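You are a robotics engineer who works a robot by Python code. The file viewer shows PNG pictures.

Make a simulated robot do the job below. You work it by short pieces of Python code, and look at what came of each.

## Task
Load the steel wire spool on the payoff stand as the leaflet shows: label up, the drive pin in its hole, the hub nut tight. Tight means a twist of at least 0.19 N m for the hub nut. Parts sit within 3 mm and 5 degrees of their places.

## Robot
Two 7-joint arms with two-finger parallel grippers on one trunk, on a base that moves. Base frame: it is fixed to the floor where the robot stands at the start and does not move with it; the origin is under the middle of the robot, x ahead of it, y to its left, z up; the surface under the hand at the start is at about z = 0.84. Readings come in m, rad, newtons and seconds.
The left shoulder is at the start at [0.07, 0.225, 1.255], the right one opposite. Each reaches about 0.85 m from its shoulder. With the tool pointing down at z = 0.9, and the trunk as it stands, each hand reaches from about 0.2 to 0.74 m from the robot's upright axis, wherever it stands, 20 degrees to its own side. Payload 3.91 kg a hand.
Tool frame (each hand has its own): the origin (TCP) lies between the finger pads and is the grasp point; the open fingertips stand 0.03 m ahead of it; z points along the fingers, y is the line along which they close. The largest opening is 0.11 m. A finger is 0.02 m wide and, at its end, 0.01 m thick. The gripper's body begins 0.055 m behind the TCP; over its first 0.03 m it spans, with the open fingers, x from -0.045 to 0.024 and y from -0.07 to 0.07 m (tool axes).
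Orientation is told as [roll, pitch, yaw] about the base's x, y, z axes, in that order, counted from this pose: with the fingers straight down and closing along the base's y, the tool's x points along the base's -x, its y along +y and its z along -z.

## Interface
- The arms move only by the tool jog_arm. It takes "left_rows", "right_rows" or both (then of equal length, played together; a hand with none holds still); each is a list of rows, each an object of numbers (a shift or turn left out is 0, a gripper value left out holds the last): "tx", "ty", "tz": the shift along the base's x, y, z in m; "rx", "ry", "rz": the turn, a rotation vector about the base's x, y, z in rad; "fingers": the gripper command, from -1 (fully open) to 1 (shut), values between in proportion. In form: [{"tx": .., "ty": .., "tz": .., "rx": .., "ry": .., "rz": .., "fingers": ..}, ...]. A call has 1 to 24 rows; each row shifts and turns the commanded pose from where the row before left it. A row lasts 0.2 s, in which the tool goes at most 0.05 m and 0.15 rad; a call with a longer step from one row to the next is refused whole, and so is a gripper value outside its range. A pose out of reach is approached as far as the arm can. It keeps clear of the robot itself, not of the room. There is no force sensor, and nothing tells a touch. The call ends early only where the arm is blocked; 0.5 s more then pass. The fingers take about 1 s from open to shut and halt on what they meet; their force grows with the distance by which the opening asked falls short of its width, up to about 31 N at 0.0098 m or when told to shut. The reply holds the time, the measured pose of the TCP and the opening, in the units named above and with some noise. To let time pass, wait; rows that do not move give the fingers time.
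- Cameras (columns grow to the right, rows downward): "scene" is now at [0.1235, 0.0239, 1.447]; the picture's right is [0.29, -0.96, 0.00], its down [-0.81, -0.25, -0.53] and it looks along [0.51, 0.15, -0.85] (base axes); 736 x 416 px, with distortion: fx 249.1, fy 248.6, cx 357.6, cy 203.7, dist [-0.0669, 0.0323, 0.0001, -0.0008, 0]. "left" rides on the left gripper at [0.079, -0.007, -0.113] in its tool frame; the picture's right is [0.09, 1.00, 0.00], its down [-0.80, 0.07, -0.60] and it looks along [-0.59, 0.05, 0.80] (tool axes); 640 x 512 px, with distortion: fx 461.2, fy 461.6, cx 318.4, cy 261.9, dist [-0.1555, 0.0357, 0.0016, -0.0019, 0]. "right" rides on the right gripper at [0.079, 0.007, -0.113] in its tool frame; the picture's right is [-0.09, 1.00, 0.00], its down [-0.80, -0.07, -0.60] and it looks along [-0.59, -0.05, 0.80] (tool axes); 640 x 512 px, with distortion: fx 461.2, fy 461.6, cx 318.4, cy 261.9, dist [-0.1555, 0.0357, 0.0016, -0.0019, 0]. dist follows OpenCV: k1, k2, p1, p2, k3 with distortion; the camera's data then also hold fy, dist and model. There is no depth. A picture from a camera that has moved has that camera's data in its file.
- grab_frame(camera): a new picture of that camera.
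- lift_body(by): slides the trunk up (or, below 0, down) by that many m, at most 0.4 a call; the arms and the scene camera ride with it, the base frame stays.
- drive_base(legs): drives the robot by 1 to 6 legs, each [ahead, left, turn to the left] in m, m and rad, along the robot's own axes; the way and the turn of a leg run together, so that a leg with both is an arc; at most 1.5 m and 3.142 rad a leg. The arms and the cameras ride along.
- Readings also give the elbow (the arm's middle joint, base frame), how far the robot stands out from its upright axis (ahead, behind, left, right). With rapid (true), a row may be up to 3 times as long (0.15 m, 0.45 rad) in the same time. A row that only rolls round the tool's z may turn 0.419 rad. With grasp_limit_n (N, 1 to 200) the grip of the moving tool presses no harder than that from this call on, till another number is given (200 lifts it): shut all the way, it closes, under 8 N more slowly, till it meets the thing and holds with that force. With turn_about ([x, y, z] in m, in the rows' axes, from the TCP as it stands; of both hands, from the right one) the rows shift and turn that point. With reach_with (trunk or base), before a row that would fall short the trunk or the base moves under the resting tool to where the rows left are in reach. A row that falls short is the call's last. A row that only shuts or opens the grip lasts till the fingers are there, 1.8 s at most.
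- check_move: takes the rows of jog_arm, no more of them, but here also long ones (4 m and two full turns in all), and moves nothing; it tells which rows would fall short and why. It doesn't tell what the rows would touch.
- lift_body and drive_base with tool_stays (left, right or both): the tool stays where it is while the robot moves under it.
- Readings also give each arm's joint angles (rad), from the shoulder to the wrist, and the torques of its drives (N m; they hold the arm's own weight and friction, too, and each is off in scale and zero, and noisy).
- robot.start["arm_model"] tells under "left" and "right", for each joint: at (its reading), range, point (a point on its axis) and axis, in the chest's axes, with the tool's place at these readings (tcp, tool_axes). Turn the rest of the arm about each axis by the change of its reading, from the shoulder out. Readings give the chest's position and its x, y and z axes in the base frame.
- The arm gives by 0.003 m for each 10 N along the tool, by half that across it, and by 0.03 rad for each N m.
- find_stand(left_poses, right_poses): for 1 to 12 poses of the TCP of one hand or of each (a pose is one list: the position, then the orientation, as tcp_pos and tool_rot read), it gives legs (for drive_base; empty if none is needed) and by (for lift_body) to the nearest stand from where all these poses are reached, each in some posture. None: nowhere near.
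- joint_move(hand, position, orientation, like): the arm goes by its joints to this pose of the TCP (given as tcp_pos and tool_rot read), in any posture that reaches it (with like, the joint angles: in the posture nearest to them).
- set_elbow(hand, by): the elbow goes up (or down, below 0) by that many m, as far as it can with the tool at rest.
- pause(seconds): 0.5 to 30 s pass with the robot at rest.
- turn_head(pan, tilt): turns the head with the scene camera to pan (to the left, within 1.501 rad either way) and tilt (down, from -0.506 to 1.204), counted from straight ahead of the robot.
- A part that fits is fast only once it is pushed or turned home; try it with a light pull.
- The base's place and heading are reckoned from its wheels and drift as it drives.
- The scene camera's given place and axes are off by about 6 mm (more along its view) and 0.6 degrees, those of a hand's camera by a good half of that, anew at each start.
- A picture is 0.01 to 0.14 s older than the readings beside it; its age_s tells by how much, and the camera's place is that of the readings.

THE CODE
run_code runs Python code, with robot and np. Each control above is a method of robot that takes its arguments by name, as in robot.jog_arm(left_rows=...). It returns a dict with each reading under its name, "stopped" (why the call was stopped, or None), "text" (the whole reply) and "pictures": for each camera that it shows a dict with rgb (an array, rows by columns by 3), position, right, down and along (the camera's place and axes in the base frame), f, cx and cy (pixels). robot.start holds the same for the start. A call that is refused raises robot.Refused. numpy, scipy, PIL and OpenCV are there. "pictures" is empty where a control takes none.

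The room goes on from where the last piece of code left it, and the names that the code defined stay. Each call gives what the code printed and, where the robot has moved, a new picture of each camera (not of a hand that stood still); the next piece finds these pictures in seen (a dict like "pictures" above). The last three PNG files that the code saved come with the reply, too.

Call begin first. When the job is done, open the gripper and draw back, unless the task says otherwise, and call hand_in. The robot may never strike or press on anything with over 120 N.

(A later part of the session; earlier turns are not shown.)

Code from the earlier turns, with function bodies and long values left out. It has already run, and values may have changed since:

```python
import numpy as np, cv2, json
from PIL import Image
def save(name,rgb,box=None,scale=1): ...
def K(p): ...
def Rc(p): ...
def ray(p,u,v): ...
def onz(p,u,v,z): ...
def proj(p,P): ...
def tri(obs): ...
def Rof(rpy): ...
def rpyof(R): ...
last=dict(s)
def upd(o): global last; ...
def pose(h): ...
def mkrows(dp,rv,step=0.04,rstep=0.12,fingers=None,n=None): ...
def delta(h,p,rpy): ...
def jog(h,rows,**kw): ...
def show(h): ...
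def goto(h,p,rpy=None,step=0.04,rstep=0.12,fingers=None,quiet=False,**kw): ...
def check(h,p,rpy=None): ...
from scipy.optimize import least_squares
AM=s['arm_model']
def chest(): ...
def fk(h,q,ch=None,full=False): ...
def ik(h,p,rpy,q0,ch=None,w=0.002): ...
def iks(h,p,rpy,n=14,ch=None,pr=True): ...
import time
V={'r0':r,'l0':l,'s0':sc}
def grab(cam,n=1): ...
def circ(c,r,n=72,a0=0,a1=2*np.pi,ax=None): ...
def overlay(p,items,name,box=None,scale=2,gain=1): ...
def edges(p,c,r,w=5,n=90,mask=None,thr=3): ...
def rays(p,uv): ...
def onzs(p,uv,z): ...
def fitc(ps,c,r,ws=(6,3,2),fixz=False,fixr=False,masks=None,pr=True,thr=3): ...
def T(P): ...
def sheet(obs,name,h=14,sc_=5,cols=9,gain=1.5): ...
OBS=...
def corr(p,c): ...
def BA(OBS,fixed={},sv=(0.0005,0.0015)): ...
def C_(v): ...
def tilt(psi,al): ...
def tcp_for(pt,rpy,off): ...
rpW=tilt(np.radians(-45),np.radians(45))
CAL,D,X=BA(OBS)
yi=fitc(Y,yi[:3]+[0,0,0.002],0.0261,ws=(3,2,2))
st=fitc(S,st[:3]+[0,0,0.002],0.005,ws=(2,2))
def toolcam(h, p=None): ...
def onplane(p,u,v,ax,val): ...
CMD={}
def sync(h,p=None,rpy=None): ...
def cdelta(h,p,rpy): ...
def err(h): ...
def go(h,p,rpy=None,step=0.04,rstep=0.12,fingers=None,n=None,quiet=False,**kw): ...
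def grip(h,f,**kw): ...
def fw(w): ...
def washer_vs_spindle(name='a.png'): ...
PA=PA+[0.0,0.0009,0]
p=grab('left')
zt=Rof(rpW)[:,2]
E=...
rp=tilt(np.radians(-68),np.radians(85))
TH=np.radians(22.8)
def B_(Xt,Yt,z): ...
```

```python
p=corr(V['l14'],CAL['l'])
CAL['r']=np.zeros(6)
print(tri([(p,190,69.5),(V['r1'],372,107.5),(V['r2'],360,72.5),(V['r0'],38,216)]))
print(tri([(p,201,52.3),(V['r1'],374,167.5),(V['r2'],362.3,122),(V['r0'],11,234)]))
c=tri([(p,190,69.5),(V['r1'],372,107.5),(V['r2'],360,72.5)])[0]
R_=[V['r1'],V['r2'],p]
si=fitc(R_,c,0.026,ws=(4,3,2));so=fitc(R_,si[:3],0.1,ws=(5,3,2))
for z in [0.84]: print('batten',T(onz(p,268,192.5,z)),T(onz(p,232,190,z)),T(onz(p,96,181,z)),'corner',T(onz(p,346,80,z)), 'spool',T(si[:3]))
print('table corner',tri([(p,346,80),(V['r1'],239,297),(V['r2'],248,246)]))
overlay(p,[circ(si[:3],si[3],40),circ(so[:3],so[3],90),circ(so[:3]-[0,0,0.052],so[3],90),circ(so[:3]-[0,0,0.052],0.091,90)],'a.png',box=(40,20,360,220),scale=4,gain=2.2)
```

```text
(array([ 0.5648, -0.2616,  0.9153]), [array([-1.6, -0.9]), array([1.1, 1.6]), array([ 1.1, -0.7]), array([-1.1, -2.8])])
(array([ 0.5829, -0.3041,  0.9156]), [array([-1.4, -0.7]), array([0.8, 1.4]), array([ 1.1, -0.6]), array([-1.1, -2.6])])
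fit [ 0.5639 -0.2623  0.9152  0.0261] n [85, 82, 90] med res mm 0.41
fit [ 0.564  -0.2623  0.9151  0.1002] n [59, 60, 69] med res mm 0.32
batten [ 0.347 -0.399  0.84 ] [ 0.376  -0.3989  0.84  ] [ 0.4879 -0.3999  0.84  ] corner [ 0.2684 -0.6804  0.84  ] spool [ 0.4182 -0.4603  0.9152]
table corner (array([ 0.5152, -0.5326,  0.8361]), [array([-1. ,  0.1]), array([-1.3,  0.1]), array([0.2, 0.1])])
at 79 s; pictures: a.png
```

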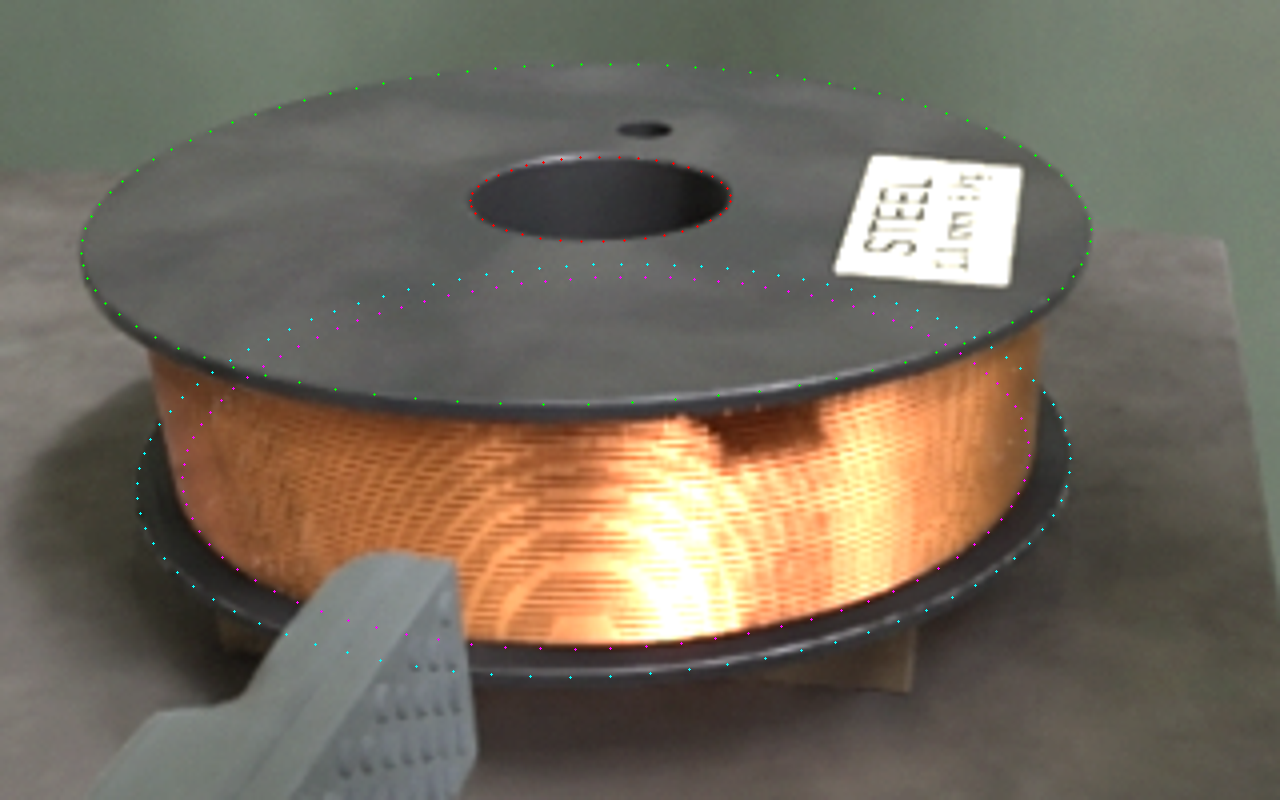

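```python
go('left',B_(0.34,-0.05,1.06),rp,quiet=True)
# fast FK/IK
def _rod(a,t):
    K_=np.array([[0,-a[2],a[1]],[a[2],0,-a[0]],[-a[1],a[0],0]]);return np.eye(3)+np.sin(t)*K_+(1-np.cos(t))*K_@K_
def ikf(h,p,Rt,q0,ch,it=60):
    rg=np.array(AM[h]['range']);mid=rg.mean(1);half=(rg[:,1]-rg[:,0])/2;q=np.clip(np.array(q0,float),rg[:,0],rg[:,1])
    for i in range(it):
        P_,RR,pts,axs=fk(h,q,ch,True)
        e=np.r_[p-P_,0.3*cv2.Rodrigues(Rt@RR.T)[0][:,0]]
        J=np.vstack([np.cross(axs,P_-pts).T,0.3*axs.T])
        Ji=J.T@np.linalg.inv(J@J.T+1e-4*np.eye(6))
        g=-((q-mid)/half)**7/half*0.5*(i<it-6)
        dq=Ji@e+(np.eye(7)-Ji@J)@g;dq*=min(1,0.4/max(1e-9,np.abs(dq).max()))
        q=np.clip(q+dq,rg[:,0],rg[:,1])
        if np.abs(dq).max()<1e-3 and np.linalg.norm(e)<1e-3: break
    P_,RR,pts,axs=fk(h,q,ch,True);e=np.r_[p-P_,0.3*cv2.Rodrigues(Rt@RR.T)[0][:,0]]
    return q,np.linalg.norm(e),np.min(np.minimum(q-rg[:,0],rg[:,1]-q)),pts
def Rz(a): return np.array([[np.cos(a),-np.sin(a),0],[np.sin(a),np.cos(a),0],[0,0,1.]])
def sideR(psi,beta,cam):
    # fingers point along azimuth psi, beta below level; closing in the upright plane; cam=+1: camera to the left of the fingers
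    z=np.array([np.cos(psi)*np.cos(beta),np.sin(psi)*np.cos(beta),-np.sin(beta)]);x=cam*np.array([-np.sin(psi),np.cos(psi),0])
    return np.stack([x,np.cross(z,x),z],1)
rs=np.random.RandomState(1)
def best(h,poses,ch,n=6):
    rg=np.array(AM[h]['range']);out=[]
    seeds=[[1,0.8,-1.6,1.8,0,0,0],[0.3,0.5,-0.5,1.6,0,0,0],[1.5,0.5,-2,1.6,-1,0,0],[0.5,1,-1,1.6,0,1.2,0],[0.5,1,-1,1.6,0,-1.2,0]]
    for q in seeds[:n]:
        ms=[];qs=[];pp=[]
        for (p_,R_) in poses:
            q,e,m,pts=ikf(h,p_,R_,q,ch);ms.append(m if e<2e-3 else -e*10);qs.append(q);pp.append(pts)
            if e>0.02: break
        out.append((min(ms),qs,pp))
    return max(out,key=lambda o:o[0])
# all in table frame
spl=np.array([0.418,-0.460]);stn=T(st[:3])[:2];print(stn)
be=np.radians(22);t0=time.time()
for (Xb,Yb,ph,dl) in [(0,-0.29,0,0),(-0.03,-0.2,-15,-15),(-0.03,-0.1,-25,-25),(0,0,-22.8,-25)]:
  for zc in [1.25]:
    ch=(np.array([Xb,Yb,zc]),Rz(np.radians(ph)))
    for h,sg in [('left',1),('right',-1)]:
        for cam in [1,-1]:
            a=np.radians(dl)+sg*np.pi/2;u=np.array([np.cos(a),np.sin(a)]);R_=sideR(a+np.pi,be,cam)
            poses=[(np.r_[c+u*0.102,z],R_) for c,z in [(spl,0.896),(spl,1.02),(stn,1.02),(stn,0.936)]]
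            m,qs,pp=best(h,poses,ch)
            print((Xb,Yb,ph,dl,zc),h,cam,'m %.2f'%m,'elbow',np.round(pp[0][3],2),'wrist',np.round(pp[0][4],2),np.round(qs[0],2),np.round(qs[-1],2))
print(time.time()-t0)
```

```text
[ 0.4389 -0.1376]
(0, -0.29, 0, 0, 1.25) left 1 m 0.57 elbow [0.25 0.11 1.09] wrist [ 0.4  -0.12  1.01] [ 0.82  0.68 -1.4   1.69 -0.45  0.29 -0.85] [ 0.95  1.26 -1.37  1.53 -0.8   0.99 -1.18]
(0, -0.29, 0, 0, 1.25) left -1 m 0.50 elbow [0.22 0.09 1.04] wrist [ 0.41 -0.12  1.01] [ 0.58  0.6  -1.05  1.66 -0.72  0.21  2.12] [ 0.85  1.24 -1.23  1.51 -0.88  0.96  1.91]
(0, -0.29, 0, 0, 1.25) right 1 m 0.59 elbow [ 0.15 -0.8   1.18] wrist [ 0.4  -0.75  1.04] [ 0.85  1.25 -1.36  1.48 -0.79  1.    1.86] [ 0.61  0.61 -0.93  1.69 -0.84  0.2   2.17]
(0, -0.29, 0, 0, 1.25) right -1 m 0.63 elbow [ 0.16 -0.8   1.19] wrist [ 0.39 -0.75  1.04] [ 1.02  1.27 -1.61  1.5  -0.63  1.03 -1.18] [ 0.91  0.73 -1.38  1.73 -0.5   0.32 -0.76]
(-0.03, -0.2, -15, -15, 1.25) left 1 m 0.54 elbow [0.35 0.09 1.13] wrist [ 0.48 -0.14  1.02] [ 1.06  0.63 -1.61  1.42 -0.35  0.55 -0.74] [ 1.07  1.28 -1.52  1.47 -0.81  1.07 -1.23]
(-0.03, -0.2, -15, -15, 1.25) left -1 m 0.47 elbow [0.31 0.08 1.07] wrist [ 0.49 -0.14  1.02] [ 0.76  0.54 -1.07  1.35 -0.82  0.4   2.07] [ 0.96  1.27 -1.38  1.45 -0.9   1.04  1.86]
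(-0.03, -0.2, -15, -15, 1.25) right 1 m 0.53 elbow [ 0.07 -0.71  1.16] wrist [ 0.33 -0.74  1.04] [ 1.01  0.98 -1.43  1.19 -0.89  1.01  1.86] [ 0.6   0.53 -0.93  1.66 -0.85  0.14  2.17]
(-0.03, -0.2, -15, -15, 1.25) right -1 m 0.65 elbow [ 0.07 -0.71  1.18] wrist [ 0.31 -0.73  1.03] [ 1.16  1.02 -1.7   1.26 -0.58  1.07 -1.06] [ 0.92  0.65 -1.39  1.7  -0.49  0.27 -0.75]
(-0.03, -0.1, -25, -25, 1.25) left 1 m 0.63 elbow [0.4  0.08 1.13] wrist [ 0.52 -0.16  1.02] [ 1.13  0.48 -1.63  1.14 -0.38  0.69 -0.73] [ 1.04  1.26 -1.49  1.5  -0.77  1.03 -1.18]
(-0.03, -0.1, -25, -25, 1.25) left -1 m 0.49 elbow [0.37 0.06 1.08] wrist [ 0.54 -0.16  1.02] [ 0.91  0.39 -1.11  1.02 -0.91  0.51  1.97] [ 0.91  1.25 -1.3   1.48 -0.89  1.    1.89]
(-0.03, -0.1, -25, -25, 1.25) right 1 m 0.52 elbow [ 0.05 -0.6   1.16] wrist [ 0.28 -0.71  1.04] [ 1.18  0.75 -1.65  0.83 -0.9   1.19  1.82] [ 0.61  0.57 -0.93  1.67 -0.85  0.18  2.17]
(-0.03, -0.1, -25, -25, 1.25) right -1 m 0.65 elbow [ 0.03 -0.61  1.17] wrist [ 0.26 -0.7   1.03] [ 1.24  0.82 -1.82  0.96 -0.51  1.22 -0.99] [ 0.91  0.69 -1.38  1.71 -0.5   0.3  -0.76]
(0, 0, -22.8, -25, 1.25) left 1 m 0.50 elbow [0.4  0.08 1.13] wrist [ 0.52 -0.15  1.02] [ 1.14  0.1  -1.66  0.82 -0.36  0.69 -0.68] [ 1.    1.08 -1.41  1.6  -0.65  0.8  -0.98]
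(0, 0, -22.8, -25, 1.25) left -1 m 0.42 elbow [0.38 0.07 1.1 ] wrist [ 0.54 -0.16  1.02] [ 1.03  0.02 -1.25  0.67 -0.8   0.55  2.01] [ 0.78  1.02 -1.09  1.57 -0.88  0.73  2.03]
(0, 0, -22.8, -25, 1.25) right 1 m 0.41 elbow [ 0.1  -0.5   1.16] wrist [ 0.27 -0.67  1.02] [ 1.22  0.75 -1.99  0.52 -0.39  1.6   2.15] [ 0.66  0.9  -1.    1.72 -0.75  0.45  2.2 ]
(0, 0, -22.8, -25, 1.25) right -1 m 0.43 elbow [ 0.09 -0.5   1.16] wrist [ 0.26 -0.67  1.02] [ 1.21  0.78 -1.99  0.56 -0.24  1.58 -0.85] [ 0.97  0.98 -1.45  1.75 -0.45  0.53 -0.78]
8.773991584777832
at 81 s; pictures: scene, left
```

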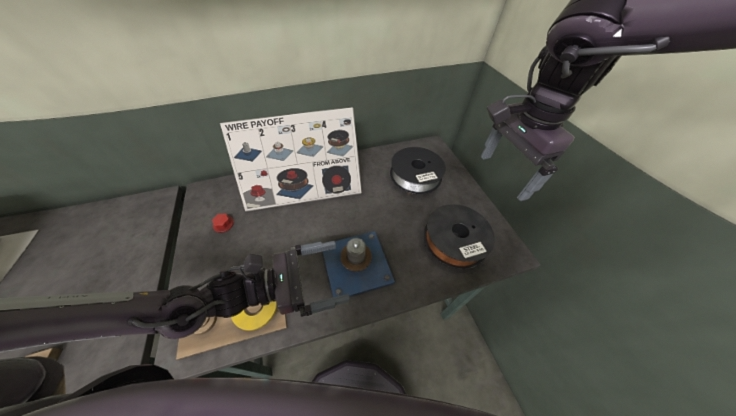

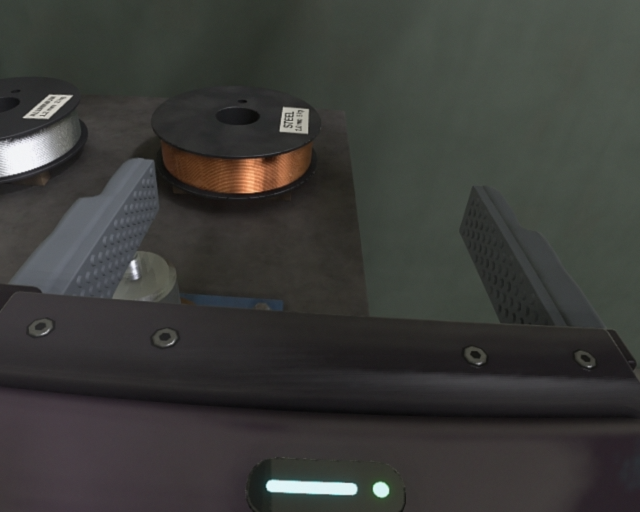

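```python
yl=T(yi[:3])[:2];print(yl,stn)
pts=np.array([T(onz(C_(v),u,w,0.839)) for v,u,w in E]);print(pts[:,:2].T)
for (Xb,Yb,ph) in [(0,0,-22.8),(-0.1,-0.05,-22.8),(-0.2,-0.1,-22.8),(-0.2,-0.15,0),(-0.15,-0.05,0)]:
  for zc in [1.35,1.2]:
    ch=(np.array([Xb,Yb,zc]),Rz(np.radians(ph)))
    for h in ['left']:
        for cam in [1,-1]:
            R_=sideR(0,0,cam)
            poses=[(np.r_[c+[-d,0],z],R_) for c,d,z in [(yl,0.11,0.868),(yl,0.076,0.868),(yl,0.076,1.0),(stn,0.076,1.0),(stn,0.076,0.915)]]
            m,qs,pp=best(h,poses,ch)
            print((Xb,Yb,ph,zc),h,cam,'m %.2f'%m,'elbow',np.round(pp[0][3],2),np.round(pp[-1][3],2),np.round(qs[0],2),np.round(qs[-1],2))
```

```text
[0.3858 0.1613] [ 0.4389 -0.1376]
[[ 0.2717  0.2709  0.2721  0.2729  0.2704  0.2731  0.2756  0.2708  0.2693  0.2682  0.2689  0.267   0.2706  0.269 ]
 [ 0.324   0.2263  0.2952 -0.0105  0.02   -0.3054 -0.0788 -0.2101 -0.2235 -0.1082 -0.4735 -0.2212  0.0267  0.2143]]
(0, 0, -22.8, 1.35) left 1 m 0.05 elbow [-0.05  0.28  1.14] [0.04 0.1  1.08] [-0.88  0.07 -0.38  1.49  1.07  0.79 -0.97] [-0.31 -0.35 -0.71  1.15  1.22  0.59 -1.36]
(0, 0, -22.8, 1.35) left -1 m 0.05 elbow [-0.05  0.27  1.15] [0.04 0.1  1.08] [-0.89  0.04 -0.34  1.51  1.02  0.81  2.14] [-0.31 -0.35 -0.71  1.15  1.21  0.59  1.78]
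(0, 0, -22.8, 1.2) left 1 m -0.51 elbow [-0.03  0.38  1.06] [0.04 0.44 1.1 ] [-1.12  0.42 -0.63  2.12  1.28  0.59 -1.19] [-1.15  0.77 -0.86  2.51  1.46  0.54 -1.48]
(0, 0, -22.8, 1.2) left -1 m -0.51 elbow [-0.03  0.38  1.06] [0.04 0.44 1.1 ] [-1.12  0.42 -0.63  2.12  1.27  0.59  1.95] [-1.15  0.77 -0.86  2.51  1.46  0.54  1.66]
(-0.1, -0.05, -22.8, 1.35) left 1 m 0.20 elbow [-0.1   0.27  1.13] [-0.01  0.09  1.06] [-0.76  0.25 -0.3   1.52  0.99  0.57 -0.92] [-0.19 -0.15 -0.64  1.27  1.1   0.37 -1.37]
(-0.1, -0.05, -22.8, 1.35) left -1 m 0.20 elbow [-0.11  0.25  1.13] [-0.01  0.09  1.06] [-0.78  0.19 -0.22  1.54  0.89  0.61  2.17] [-0.19 -0.16 -0.64  1.27  1.09  0.38  1.77]
(-0.1, -0.05, -22.8, 1.2) left 1 m -0.25 elbow [-0.08  0.36  1.06] [-0.    0.41  1.11] [-1.04  0.59 -0.39  2.14  1.19  0.3  -1.08] [-1.15  0.95 -0.27  2.51  1.38  0.05 -1.22]
(-0.1, -0.05, -22.8, 1.2) left -1 m -0.25 elbow [-0.08  0.36  1.06] [-0.    0.41  1.11] [-1.05  0.59 -0.38  2.14  1.18  0.3   2.06] [-1.15  0.95 -0.27  2.51  1.38  0.05  1.93]
(-0.2, -0.1, -22.8, 1.35) left 1 m 0.33 elbow [-0.13  0.24  1.11] [-0.05  0.07  1.05] [-0.59  0.41 -0.23  1.42  0.91  0.42 -0.8 ] [-0.04  0.   -0.55  1.24  0.98  0.22 -1.28]
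(-0.2, -0.1, -22.8, 1.35) left -1 m 0.38 elbow [-0.19  0.14  1.09] [-0.05  0.07  1.05] [-0.61 -0.01  0.32  1.51  0.15  0.61  1.84] [-0.05 -0.01 -0.52  1.25  0.96  0.24  1.84]
(-0.2, -0.1, -22.8, 1.2) left 1 m 0.10 elbow [-0.13  0.33  1.05] [-0.06  0.1   0.9 ] [-0.94  0.73 -0.15  2.03  1.04  0.08 -0.89] [-0.11  0.08 -0.57  1.81  0.98 -0.06 -1.65]
(-0.2, -0.1, -22.8, 1.2) left -1 m 0.10 elbow [-0.25  0.18  1.  ] [-0.06  0.1   0.9 ] [-0.89  0.03  0.33  2.09  0.2   0.28  1.9 ] [-0.12  0.07 -0.56  1.81  0.97 -0.06  1.48]
(-0.2, -0.15, 0, 1.35) left 1 m 0.38 elbow [-0.13  0.25  1.11] [-0.07  0.05  1.06] [-0.03  0.67 -0.97  1.23  1.02  0.21 -0.61] [ 0.19 -0.02 -0.94  1.02  0.94  0.14 -1.15]
(-0.2, -0.15, 0, 1.35) left -1 m 0.35 elbow [-0.19  0.19  1.08] [-0.08  0.04  1.06] [-0.29  0.42 -0.33  1.34  0.5   0.47  2.12] [ 0.15 -0.05 -0.86  1.04  0.88  0.2   1.93]
(-0.2, -0.15, 0, 1.2) left 1 m 0.34 elbow [-0.12  0.33  1.05] [-0.07  0.09  0.91] [ 0.03  1.12 -1.11  1.86  1.1  -0.15 -0.71] [ 0.17  0.12 -0.95  1.61  0.94 -0.2  -1.48]
(-0.2, -0.15, 0, 1.2) left -1 m 0.31 elbow [-0.19  0.31  1.02] [-0.08  0.09  0.91] [-0.37  0.92 -0.54  1.9   0.81 -0.    2.28] [ 0.13  0.09 -0.9   1.62  0.89 -0.17  1.63]
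(-0.15, -0.05, 0, 1.35) left 1 m 0.10 elbow [-0.14  0.29  1.08] [-0.02  0.07  1.07] [-0.25  0.46 -0.79  1.4   0.94  0.33 -0.95] [ 0.17 -0.3  -1.01  0.77  1.09  0.23 -1.17]
(-0.15, -0.05, 0, 1.35) left -1 m 0.10 elbow [-0.2   0.21  1.08] [-0.03  0.07  1.07] [-0.47  0.13 -0.21  1.49  0.29  0.54  1.74] [ 0.15 -0.3  -0.97  0.79  1.06  0.26  1.94]
(-0.15, -0.05, 0, 1.2) left 1 m 0.16 elbow [-0.16  0.36  0.98] [-0.04  0.11  0.91] [-0.4   0.72 -0.71  2.02  0.92  0.03 -1.18] [ 0.13 -0.14 -1.08  1.46  1.08 -0.08 -1.61]
(-0.15, -0.05, 0, 1.2) left -1 m 0.16 elbow [-0.16  0.36  0.98] [-0.04  0.11  0.91] [-0.41  0.71 -0.7   2.03  0.91  0.03  1.96] [ 0.12 -0.14 -1.07  1.46  1.08 -0.07  1.53]
at 81 s; pictures: none, as the robot has not moved
```

```python
go('left',[0.40,0.36,1.10],tilt(np.radians(-20),np.radians(60)))
sync('right')
go('right',[0.455,0.06,1.07],[0,0,-1.17]);V['r3']=grab('right',2)
go('right',[0.48,0.05,1.07],[0,0,-2.74]);V['r4']=grab('right',2)
go('right',[0.47,0.03,1.07],[0,0,1.97]);V['r5']=grab('right',2)
go('right',[0.42,-0.01,1.05],tilt(np.radians(45),np.radians(50)));V['r6']=grab('right',2)
NEW={}
for k in ['stud','bBR','bFL','bFR','bBL','cFL','cFR','cBL']:
    NEW[k]=[]
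    for v in ['r3','r4','r5','r6']:
        u,w=proj(V[v],X[k])[0]
        if 8<u<632 and 6<w<290: NEW[k].append((v,round(u),round(w)))
print(NEW);sheet(NEW,'a.png')
```

```text
left t 83.4 pos [0.3986 0.3572 1.1002] err mm [-1.4 -2.8  0.2] mrad [-6. -2.  1.] w 0.1101 q [ 0.97  2.05 -1.71  2.35  0.16  0.02 -1.86] tau [ 1.26  5.05  4.4   2.04  1.75  0.4  -0.3 ]
right t 86.5 pos [0.4549 0.0622 1.07  ] err mm [-0.1  2.2  0. ] mrad [ 2. -4.  0.] w 0.1099 q [ 1.93 -0.04 -2.06  1.52 -1.08  0.38 -1.97] tau [14.94  2.14  9.39 -3.24  0.11  0.01 -0.03]
right t 90.5 pos [0.4793 0.0497 1.0692] err mm [-0.7 -0.3 -0.8] mrad [-1.  6. -2.] w 0.1099 q [ 1.82 -0.   -1.97  1.4  -1.22  0.31 -0.56] tau [16.38  1.93 10.39 -1.87  0.07 -0.19  0.03]
right t 93.8 pos [0.4702 0.0297 1.0705] err mm [ 0.2 -0.3  0.5] mrad [-5.  4. -2.] w 0.1099 q [ 1.81  0.07 -1.93  1.49 -1.25  0.26  1.02] tau [15.24  1.07 10.68 -2.14  0.06 -0.13  0.02]
right t 97.8 pos [ 0.4193 -0.0106  1.0511] err mm [-0.7 -0.6  1.1] mrad [-5. -0. -9.] w 0.1099 q [ 1.83  0.64 -2.41  2.27 -0.03 -0.67 -1.31] tau [10.87 -0.99  9.1   2.4   1.35 -0.26  0.02]
{'stud': [('r3', 310, 166), ('r4', 316, 176), ('r5', 332, 163), ('r6', 301, 167)], 'bBR': [('r3', 410, 181), ('r6', 435, 176)], 'bFL': [('r4', 235, 200), ('r5', 425, 180)], 'bFR': [('r3', 230, 196), ('r4', 414, 188)], 'bBL': [('r4', 197, 10), ('r5', 243, 195), ('r6', 260, 126)], 'cFL': [('r4', 221, 217), ('r5', 444, 194)], 'cFR': [('r3', 215, 212), ('r4', 433, 201)], 'cBL': [('r5', 229, 210), ('r6', 250, 110)]}
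at 98 s; pictures: scene, right, left, a.png
```

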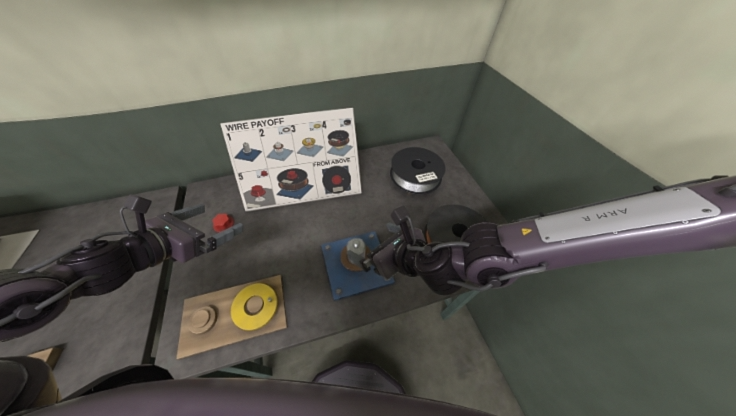

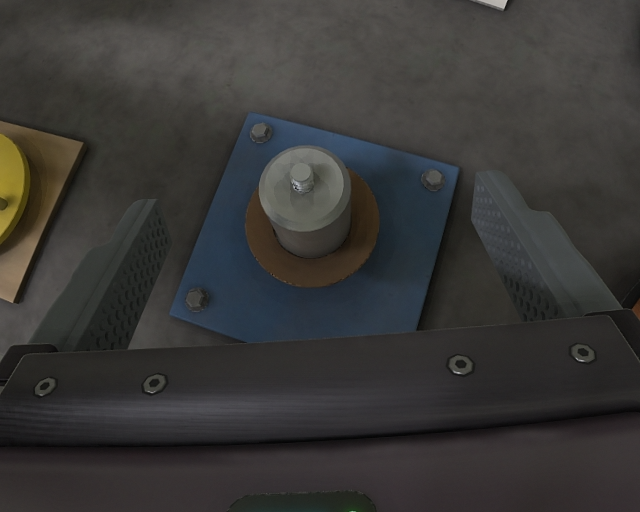

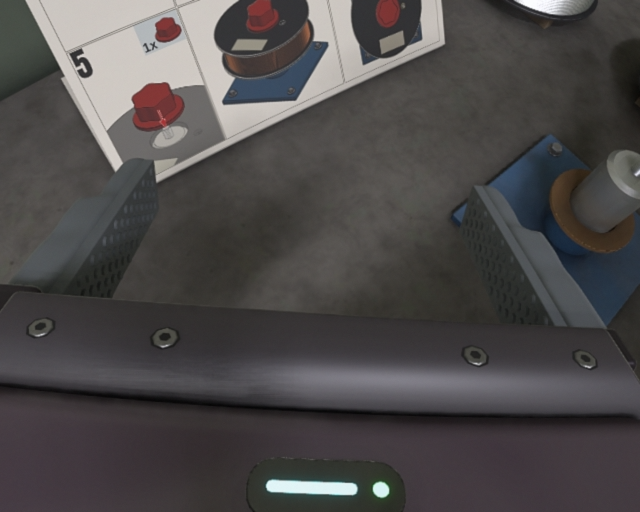

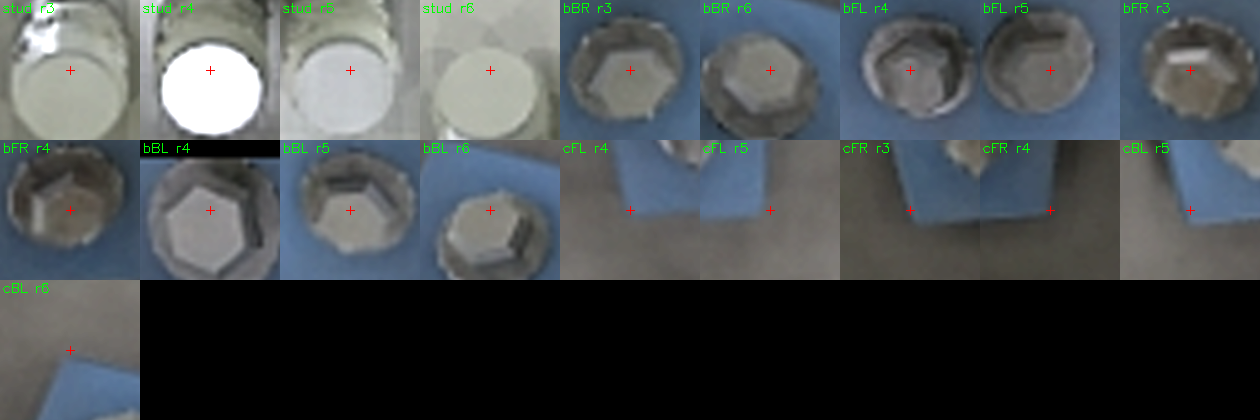

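```python
offs={'stud':[(-.2,5.6),(.2,4),(-1,3.6),(-1,4.4)],'bBR':[(.6,3),(-1.6,.4)],'bFL':[(.6,3.2),(-2,2)],'bFR':[(0,4),(.4,1.4)],'bBL':[(-1,3.6),(1,2.6),(-2.4,2.8)],'cFL':[(.4,1.8),(-1.4,1.2)],'cFR':[(1.2,2.8),(-.4,.8)],'cBL':[(.4,3),(-1,1.6)]}
for k in NEW:
    for (v,u,w),(a,b) in zip(NEW[k],offs[k]): OBS[k].append((v,u+a,w+b))
OBS['wBR'].append(('r6',86,143))
CAL,D,X=BA(OBS)
go('right',[0.48,-0.15,1.10],[0,0,-2.74])
go('right',[0.575,-0.26,1.06],[0,0,-2.74]);V['r7']=grab('right',2);save('a.png',V['r7']['rgb'])
go('right',[0.575,-0.29,1.06],[0,0,1.97]);V['r8']=grab('right',2)
```

```text
cost 47.170088426013045 n 102
l [ 0.0017  0.0017 -0.0017 -0.0008  0.0029  0.0009] sd [0.0004 0.0005 0.0008 0.0014 0.0012 0.0014]
r [ 0.0001 -0.0021 -0.0025 -0.0018 -0.0008  0.0058] sd [0.0005 0.0006 0.001  0.0016 0.0015 0.0019]
l0 [ 0.     -0.0001 -0.0002  0.0007  0.0005 -0.0009]
l10 [-0.0006  0.0003 -0.0005 -0.0006 -0.0009 -0.0015]
l11 [-0.0002 -0.0001  0.0002  0.     -0.0007  0.0001]
l2 [-0.0002  0.0002  0.0002 -0.0007 -0.0002 -0.0007]
l4 [-0.0001 -0.0002  0.0005  0.0002  0.0001  0.    ]
l5 [-0.      0.0004 -0.0004 -0.0008 -0.0013  0.0005]
l6 [ 0.0002 -0.0006  0.0001  0.0016 -0.0001  0.0012]
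l7 [ 0.0004  0.0001  0.0004 -0.0001  0.0009 -0.    ]
l8 [ 0.0002 -0.0001 -0.0001  0.0006  0.0014  0.001 ]
l9 [ 0.0002  0.0002 -0.0002 -0.0008  0.0005  0.0002]
r3 [-0.0001 -0.0004  0.0002  0.0007 -0.     -0.0001]
r4 [-0.0001  0.0001  0.0003 -0.0006 -0.0004  0.0003]
r5 [-0.0001  0.0003 -0.0002 -0.0002  0.0002 -0.0002]
r6 [ 0.0002  0.     -0.0003 -0.      0.0002  0.0003]
stud [0.4581 0.0432 0.9713] [0.0003 0.0003 0.0006]
bBR [0.5521 0.0047 0.8559] [0.0005 0.0005 0.001 ]
bFL [0.3635 0.0822 0.8559] [0.0004 0.0004 0.0009]
bFR [ 0.4194 -0.0508  0.8574] [0.0004 0.0005 0.001 ]
bBL [0.4968 0.1383 0.856 ] [0.0003 0.0003 0.0008]
cFL [0.3402 0.0911 0.8487] [0.0005 0.0004 0.0009]
cFR [ 0.4102 -0.0738  0.8497] [0.0005 0.0008 0.0013]
cBL [0.5056 0.1606 0.8473] [0.0004 0.0004 0.0009]
pin [0.3112 0.2574 0.8844] [0.0004 0.0004 0.001 ]
wBR [0.3937 0.261  0.8453] [0.0003 0.0004 0.0009]
wFR [0.2553 0.2035 0.8474] [0.0004 0.0005 0.0009]
wBL [0.2887 0.51   0.846 ] [0.0005 0.0006 0.0011]
right t 99.7 pos [ 0.4789 -0.1495  1.1015] err mm [-1.1  0.5  1.5] mrad [-5.  5. -3.] w 0.1099 q [ 2.05  0.55 -2.15  1.81 -1.17  0.32 -0.76] tau [14.95 -0.88  9.83 -2.19  0.03 -0.1   0.03]
right t 101.0 pos [ 0.5726 -0.2592  1.062 ] err mm [-2.4  0.8  2. ] mrad [-5.  3.  0.] w 0.1099 q [ 1.89  0.58 -2.22  1.35 -1.18  0.36 -1.22] tau [17.44 -1.04  9.66 -2.4   0.22 -0.17  0.07]
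right t 104.2 pos [ 0.5753 -0.2894  1.061 ] err mm [0.3 0.6 1. ] mrad [-3.  6. -1.] w 0.1099 q [ 1.78  0.67 -2.02  1.26 -1.31  0.25  0.19] tau [17.31 -0.62 10.18 -1.29  0.07 -0.2   0.03]
at 104 s; pictures: scene, right, a.png
```

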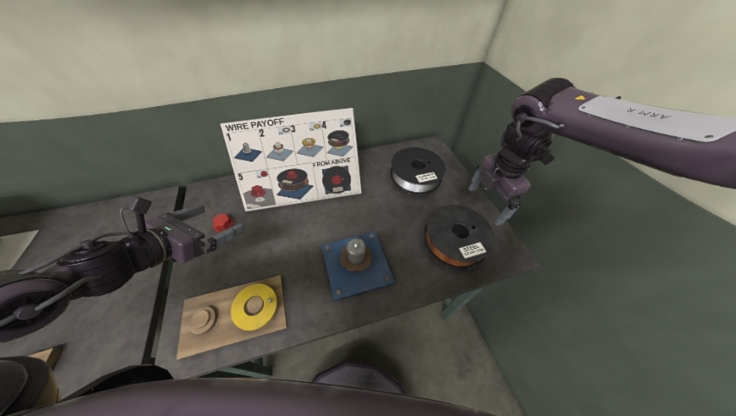

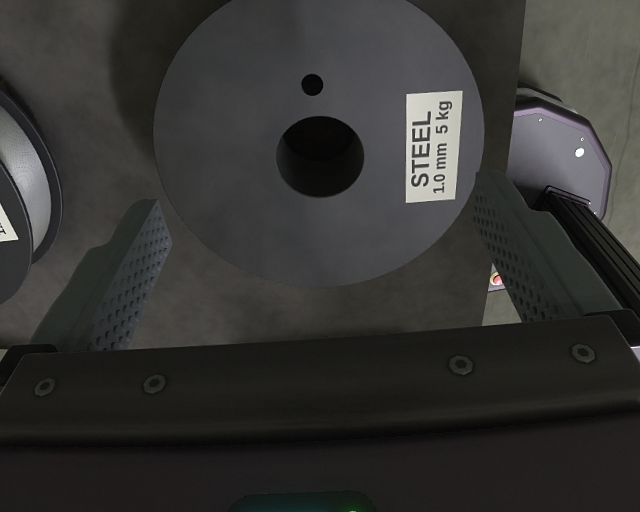

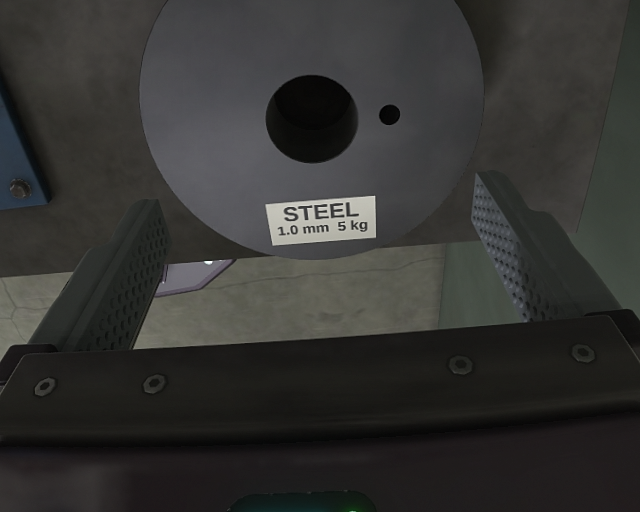

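```python
R_=[C_(v) for v in ['r1','r2','r7','r8','l14']]
si=fitc(R_,si[:3],0.026,ws=(4,3,2));so=fitc(R_,si[:3],0.1,ws=(5,3,2))
sh=fitc(R_[:4],[0.582,-0.304,si[2]],0.006,ws=(3,2,2),fixz=True)
d=sh[:2]-si[:2];print('hole r',np.linalg.norm(d),'ang',np.degrees(np.arctan2(d[1],d[0])))
Y=[C_(v) for v in ['l2','l4','l5','l6','l3','l11']]
yi=fitc(Y,yi[:3],0.0261,ws=(3,2,2));d=X['pin'][:2]-yi[:2];print('pin r',np.linalg.norm(d),'ang',np.degrees(np.arctan2(d[1],d[0])))
print('table corner',tri([(C_('l14'),346,80),(C_('r1'),239,297),(C_('r2'),248,246)]))
print('wall foot',[T(onz(C_('r1'),u,v,0)) for u,v in [(0,163),(195,140)]],[T(onz(C_('r7'),u,v,0)) for u,v in [(445,247),(438,328)]])
p=C_('l12');ims=[overlay(p,[circ(yi[:3],0.06,200),circ(yi[:3]-[0,0,0.006],0.06,100),circ(yi[:3]-[0,0,0.008],0.06,100)],None,box=(340,0,620,90),scale=4),
overlay(C_('l6'),[circ(yi[:3],0.06,200),circ(yi[:3]-[0,0,0.006],0.06,100),circ(yi[:3]-[0,0,0.008],0.06,100),circ([*X['pin'][:2],yi[2]],0.005,12),circ([*X['pin'][:2],0.883],0.005,12)],None,box=(170,130,310,260),scale=8)]
Image.fromarray(np.vstack(ims)).save('a.png')
```

```text
fit [ 0.5637 -0.2609  0.9158  0.0261] n [49, 90, 18, 43, 90] med res mm 0.39
fit [ 0.5642 -0.2603  0.9156  0.1001] n [60, 61, 12, 31, 64] med res mm 0.40
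fit [ 0.5815 -0.3021  0.9158  0.006 ] n [75, 90, 15, 40] med res mm 0.32
hole r 0.044919546695894645 ang -66.64246653543856
fit [0.2932 0.2981 0.8716 0.0262] n [89, 90, 90, 90, 87, 85] med res mm 0.23
pin r 0.04447229961865201 ang -66.1358118252657
table corner (array([ 0.5142, -0.53  ,  0.8371]), [array([-0.7,  0.1]), array([-1. ,  0.1]), array([0.2, 0. ])])
wall foot [array([-0.6345, -0.7992,  0.    ]), array([-0.0009, -0.8063,  0.    ])] [array([-0.3482, -0.7987,  0.    ]), array([-0.7094, -0.8017,  0.    ])]
at 104 s; pictures: a.png
```

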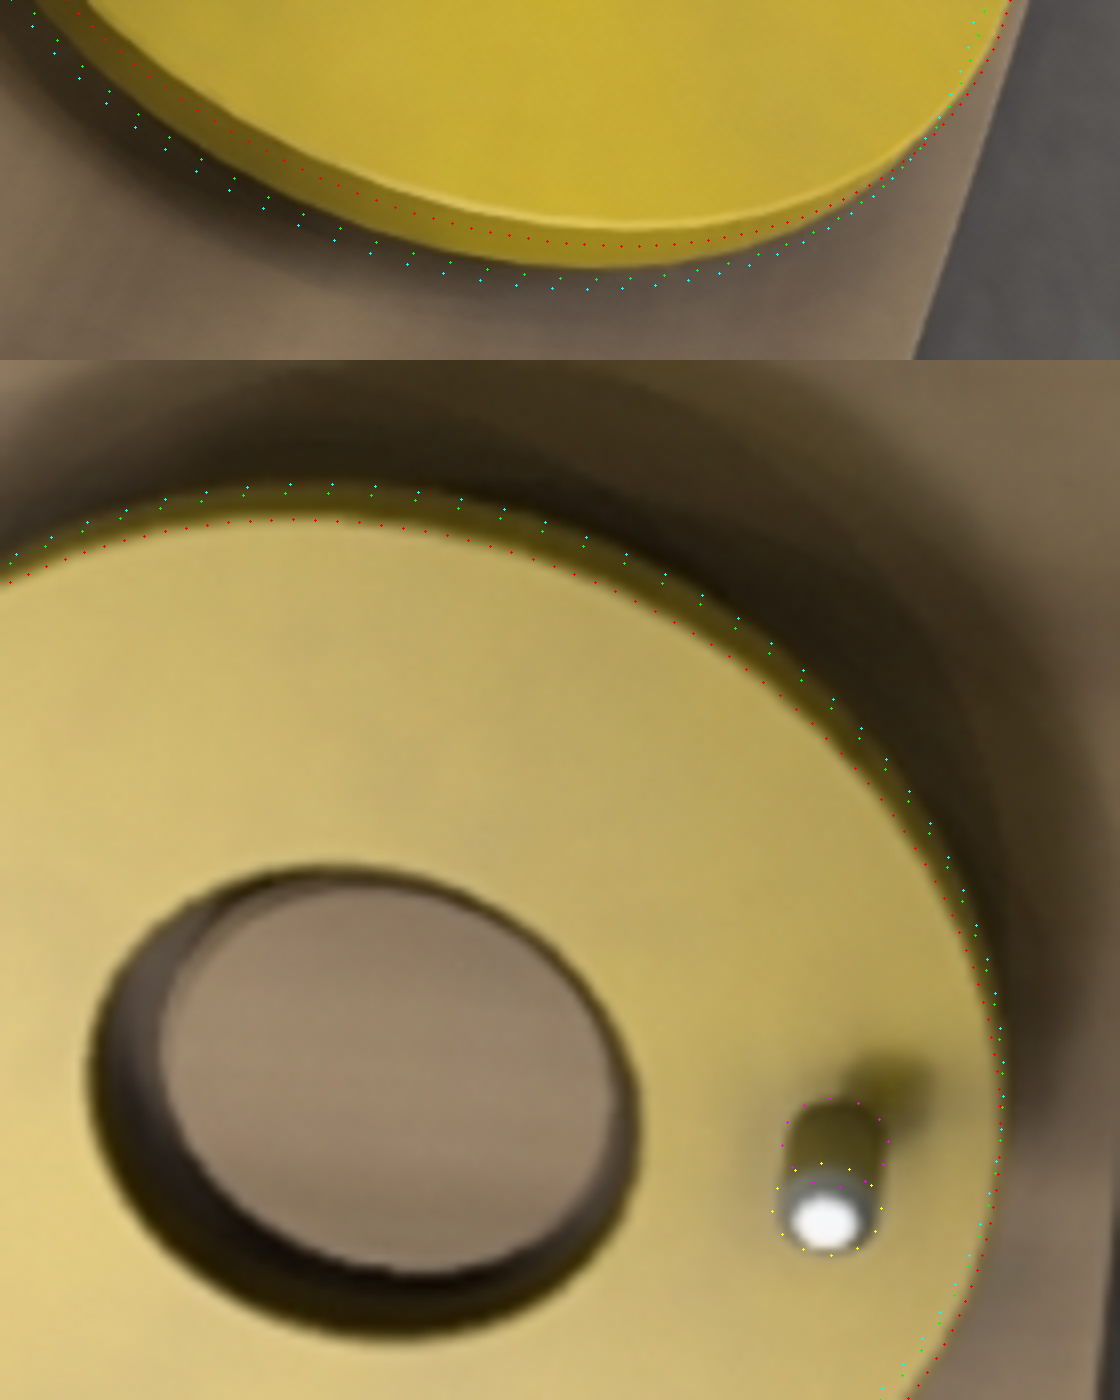

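```python
for v in ['r1','r2','r7','r8','l14']: fitc([C_(v)],si[:3],0.026,ws=(6,4,2),fixz=True)
go('right',[0.50,-0.1,1.15],[0,0,-2.74])
o=upd(robot.drive_base(legs=[[-0.155,-0.174,0]]));print(o['robot x, y, heading'],o['chest position'],o['stands out']);show('left');show('right')
sync('left');sync('right')
o=upd(robot.turn_head(pan=0.4,tilt=0.8))
```

```text
fit [ 0.5636 -0.2594  0.9158  0.0264] n [90] med res mm 0.18
fit [ 0.5639 -0.2608  0.9158  0.0264] n [90] med res mm 0.18
fit [ 0.5624 -0.2584  0.9158  0.0268] n [90] med res mm 0.08
fit [ 0.5653 -0.2609  0.9158  0.0265] n [90] med res mm 0.03
fit [ 0.5632 -0.261   0.9158  0.0257] n [90] med res mm 0.44
right t 107.6 pos [ 0.4987 -0.098   1.1503] err mm [-1.3  2.   0.3] mrad [-10.   6.   0.] w 0.1099 q [ 2.07  0.39 -2.04  1.66 -1.27  0.43 -0.75] tau [15.8   0.01 10.5  -3.4   0.06 -0.02 -0.03]
[-0.1576, -0.1649, 0.008] [-0.1572, -0.1743, 1.3514] [0.597, 0.265, 0.56, 0.403]
left t 109.2 pos [0.2393 0.1856 1.1025] rot [-0.005  1.046  2.796] w 0.1101 
  q [ 0.969  2.037 -1.709  2.342  0.148  0.005 -1.862] 
  tau [ 2.22  4.69  4.71  1.69  1.74  0.2  -0.29] elbow [-0.1911, 0.33, 1.4151]
right t 109.2 pos [ 0.3414 -0.2673  1.1501] rot [-0.001  0.003 -2.733] w 0.1099 
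  q [ 2.07   0.393 -2.046  1.655 -1.265  0.431 -0.752] 
  tau [14.78 -0.69 10.17 -3.32  0.31 -0.13 -0.03] elbow [0.1685, -0.4911, 1.4821]
at 110 s; pictures: scene, right, left
```

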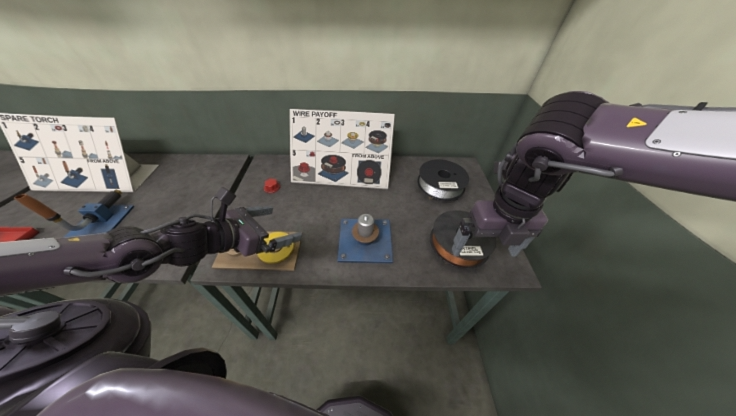

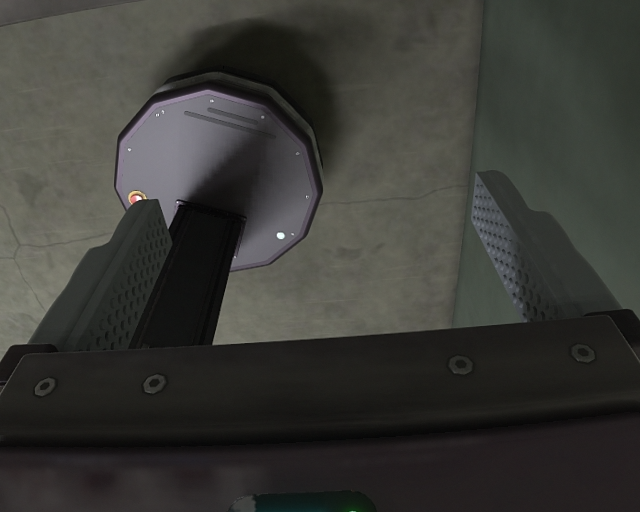

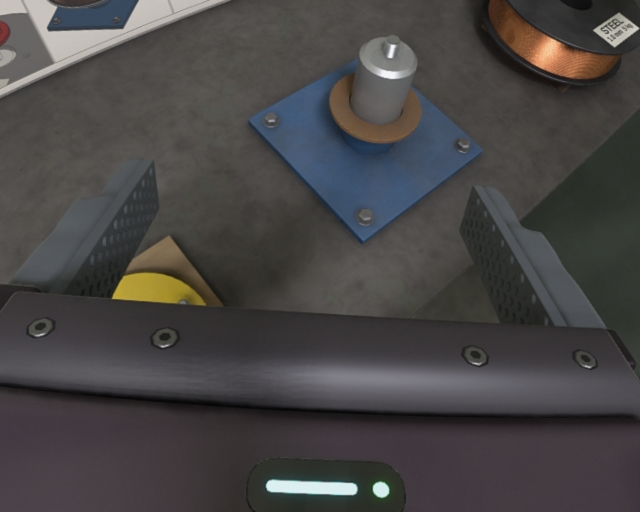

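```python
o=upd(robot.pause(seconds=1.5));print(o['robot x, y, heading'],o['chest position'],o['chest axes']);sync('left');sync('right')
go('left',[0.24,0.27,1.08],tilt(np.radians(10),np.radians(50)))
V['l15']=grab('left',2)
G=np.zeros(4)  # world(old) -> present odometry: dx,dy,dz,dyaw about the spindle
SP0=np.r_[X['stud'][:2],0]
def W(P_,g=None):
    g=G if g is None else g
    return (np.array(P_)-SP0)@Rz(g[3]).T+SP0+g[:3]
def predict(views,keys=None,name='a.png',h=14,sc_=5):
    N={}
    for k in keys or X:
        for v in views:
            p=corr(V[v],CAL[v[0]]);Pw=W(X[k])
            if (Pw-p['position'])@p['along']<0.05: continue
            d=(Pw-p['position'])@Rc(p)
            if np.hypot(d[0],d[1])/d[2]>1.0 and v[0]!='s': continue
            u,w=proj(p,Pw)[0]
            if 6<u<p['rgb'].shape[1]-6 and 4<w<300: N.setdefault(k,[]).append((v,round(u),round(w)))
    sheet(N,name,h=h,sc_=sc_);print(N);return N
N=predict(['l15'])
```

```text
[-0.1576, -0.1649, 0.008] [-0.1514, -0.1673, 1.3511] [[1.0, 0.0078, -0.003], [-0.0078, 1.0, -0.0014], [0.003, 0.0014, 1.0]]
left t 113.5 pos [0.2404 0.2688 1.0809] err mm [ 0.4 -1.2  0.9] mrad [ 3. -2. -2.] w 0.1101 q [ 0.97  2.03 -1.62  2.34 -0.06 -0.44 -1.47] tau [ 2.14  5.74  5.01  1.66  1.47  0.05 -0.27]
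{'bBR': [('l15', 615, 86)], 'bFL': [('l15', 537, 234)], 'bBL': [('l15', 493, 92)], 'cFL': [('l15', 522, 258)], 'cBL': [('l15', 469, 84)], 'pin': [('l15', 336, 231)], 'wBR': [('l15', 347, 158)], 'wBL': [('l15', 42, 202)]}
at 113 s; pictures: scene, left, a.png
```

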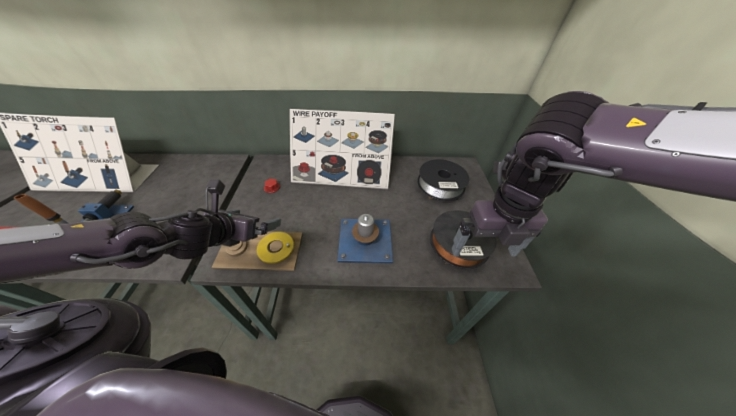

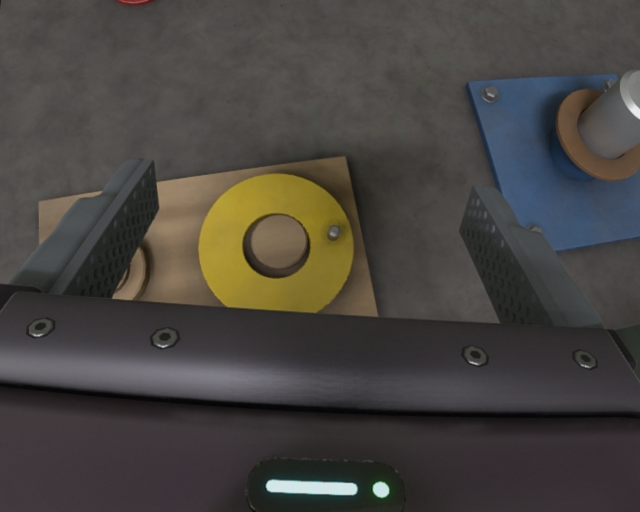

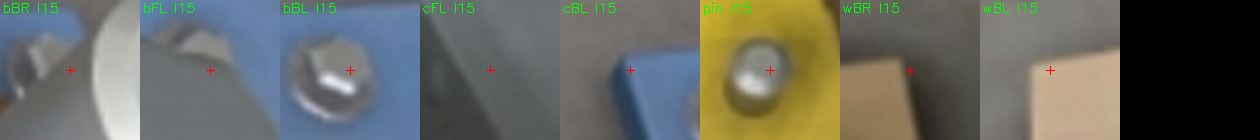

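```python
def reloc(obs):
    def f(g): return np.r_[np.concatenate([(proj(corr(V[v],CAL[v[0]]),W(X[k],g))[0]-[u,w])/0.7 for k,v,u,w in obs]),g[2]/0.001]
    r=least_squares(f,G,x_scale=0.001);print('G',r.x,'res',np.round(r.fun[:-1]*0.7,1));return r.x
G=reloc([('bBL','l15',492,89.6),('cBL','l15',467.2,81),('pin','l15',334.4,229),('wBR','l15',344.8,155.6),('wBL','l15',38.4,201.4)])
y2=fitc([corr(V['l15'],CAL['l'])],W(yi[:3]),0.0262,fixz=True);print(W(yi[:3]))
psiY=TH+G[3];RY=sideR(psiY,0,1);rpY=rpyof(RY);print(rpY)
uY=RY[:,2];YC=np.r_[y2[:2],0.868]
Ppre=YC-uY*0.15+[0,0,0.12]
q=[-0.59,0.41,-0.23,1.42,0.91,0.42,-0.8]
for P_ in [Ppre,YC-uY*0.11,YC-uY*0.076,YC-uY*0.076+[0,0,0.13],np.r_[W(X['stud'])[:2],1.0]-uY*0.076,np.r_[W(X['stud'])[:2],0.915]-uY*0.076]:
    q,e,m,pts=ikf('left',P_,RY,q,chest());print(P_,np.round(q,2),'%.4f %.2f'%(e,m),np.round(pts[3],2))
check('left',Ppre,rpY)
```

```text
G [0.0016 0.0025 0.0014 0.0033] res [-0.5 -0.3  0.1  0.  -0.6  0.2  0.2  0.2  0.8 -0. ]
fit [0.2932 0.2997 0.873  0.0262] n [90] med res mm 0.18
[0.2939 0.3    0.873 ]
[ 1.5708  0.     -1.1696]
[0.1551 0.2411 0.988 ] [-0.94  0.59 -0.18  1.97  1.    0.22 -0.92] 0.0001 0.21 [-0.28  0.22  1.19]
[0.192  0.2567 0.868 ] [-0.57  0.39 -0.22  1.42  0.87  0.42 -0.83] 0.0000 0.58 [-0.22  0.17  1.11]
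[0.2233 0.27   0.868 ] [-0.49  0.41 -0.2   1.37  0.83  0.39 -0.83] 0.0000 0.64 [-0.2   0.17  1.1 ]
[0.2233 0.27   0.998 ] [-0.78  0.62 -0.1   1.91  0.86  0.09 -0.92] 0.0000 0.37 [-0.25  0.23  1.16]
[0.3897 0.016  1.    ] [-0.07  0.07 -0.58  1.57  0.98  0.04 -1.48] 0.0000 0.47 [-0.09  0.06  1.05]
[0.3897 0.016  0.915 ] [-0.01 -0.   -0.55  1.21  0.98  0.22 -1.27] 0.0000 0.40 [-0.07  0.04  1.05]
every row is in reach
at 113 s; pictures: scene
```

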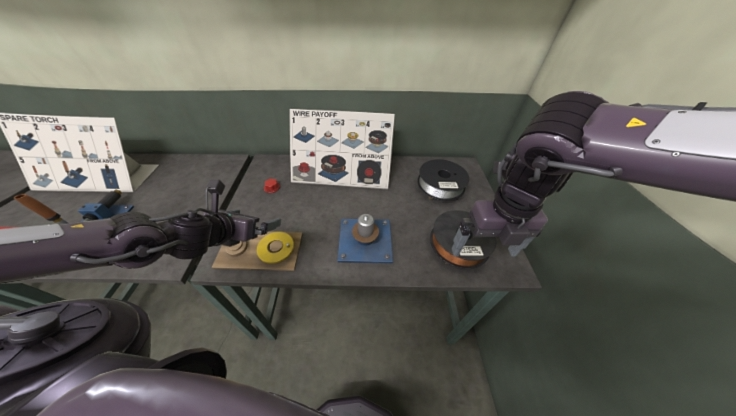

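```python
Pp=YC-uY*0.15+[0,0,0.13]
q,e,m,pts=ikf('left',Pp,RY,[-0.8,0.7,-0.3,1.9,1.0,0.2,-0.9],chest());print(q)
try:
    o=upd(robot.joint_move(hand='left',position=[float(x) for x in Pp],orientation=[float(x) for x in rpY],like=[float(x) for x in q]));sync('left',Pp,rpY);show('left');print(err('left'))
except robot.Refused as e: print(e)
```

```text
[-0.9553  0.6542 -0.2095  1.9969  1.0593  0.1834 -0.9115]
left t 117.8 pos [0.155  0.2411 0.9978] rot [ 1.57  -0.002 -1.168] w 0.1101 
  q [-0.969  0.642 -0.197  2.009  1.049  0.19  -0.92 ] 
  tau [-3.01  3.36  1.34  7.05  1.31  1.06 -0.33] elbow [-0.2806, 0.2284, 1.1944]
(array([-0.0001, -0.    , -0.0002]), array([-0.0022, -0.    ,  0.0016]))
at 118 s; pictures: scene, left
```

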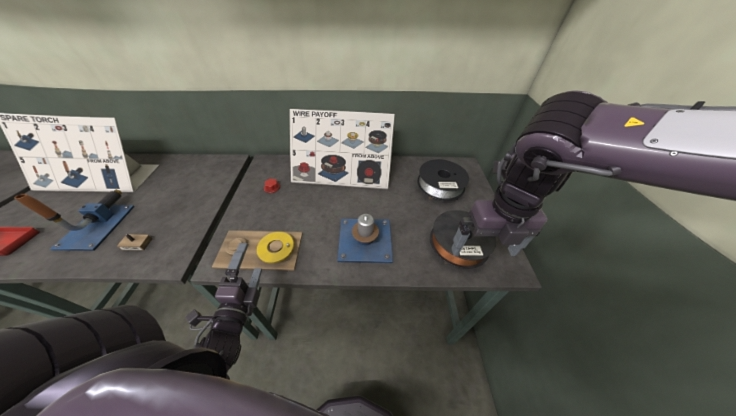

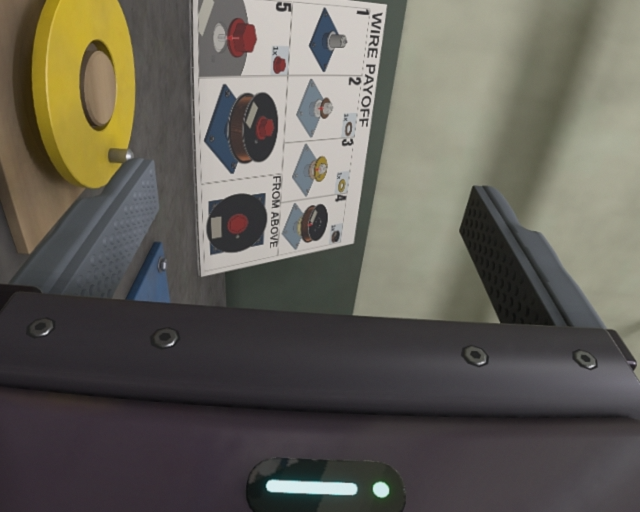

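```python
grip('left',fw(0.016),grasp_limit_n=200)
go('left',YC-uY*0.16+[0,0,0.03],step=0.025)
go('left',YC-uY*0.16+[0,0,0.002],step=0.01)
V['l16']=grab('left',2);tc=toolcam('left',V['l16'])
w=last['left_width']/2
def box_pts(y0,y1,z0,z1,x=0.01,n=12):
    return np.array([[x,y,z] for y in (y0,y1) for z in np.linspace(z0,z1,n)])
overlay(tc,[box_pts(-w,-w-0.01,-0.04,0.03,n=15),box_pts(w,w+0.01,-0.04,0.03,n=15),box_pts(-w-0.02,w+0.02,-0.04,0.03,n=8)],'a.png',box=(170,0,470,330),scale=3,gain=1.5)
```

```text
left width 0.0162 pos [0.1554 0.2404 0.9973]
left t 121.4 pos [0.1448 0.2375 0.897 ] err mm [-1.1  0.3 -1. ] mrad [-3. -3.  2.] w 0.0162 q [-0.74  0.46 -0.29  1.6   1.02  0.39 -0.82] tau [-3.44  3.77  1.1   6.74  1.31  0.94 -0.34]
left t 122.5 pos [0.1466 0.2367 0.8702] err mm [ 0.7 -0.5  0.2] mrad [-3. -3.  2.] w 0.0162 q [-0.67  0.41 -0.29  1.47  1.01  0.44 -0.79] tau [-2.61  3.37  1.05  6.    1.32  0.9  -0.3 ]
at 122 s; pictures: scene, left, a.png
```

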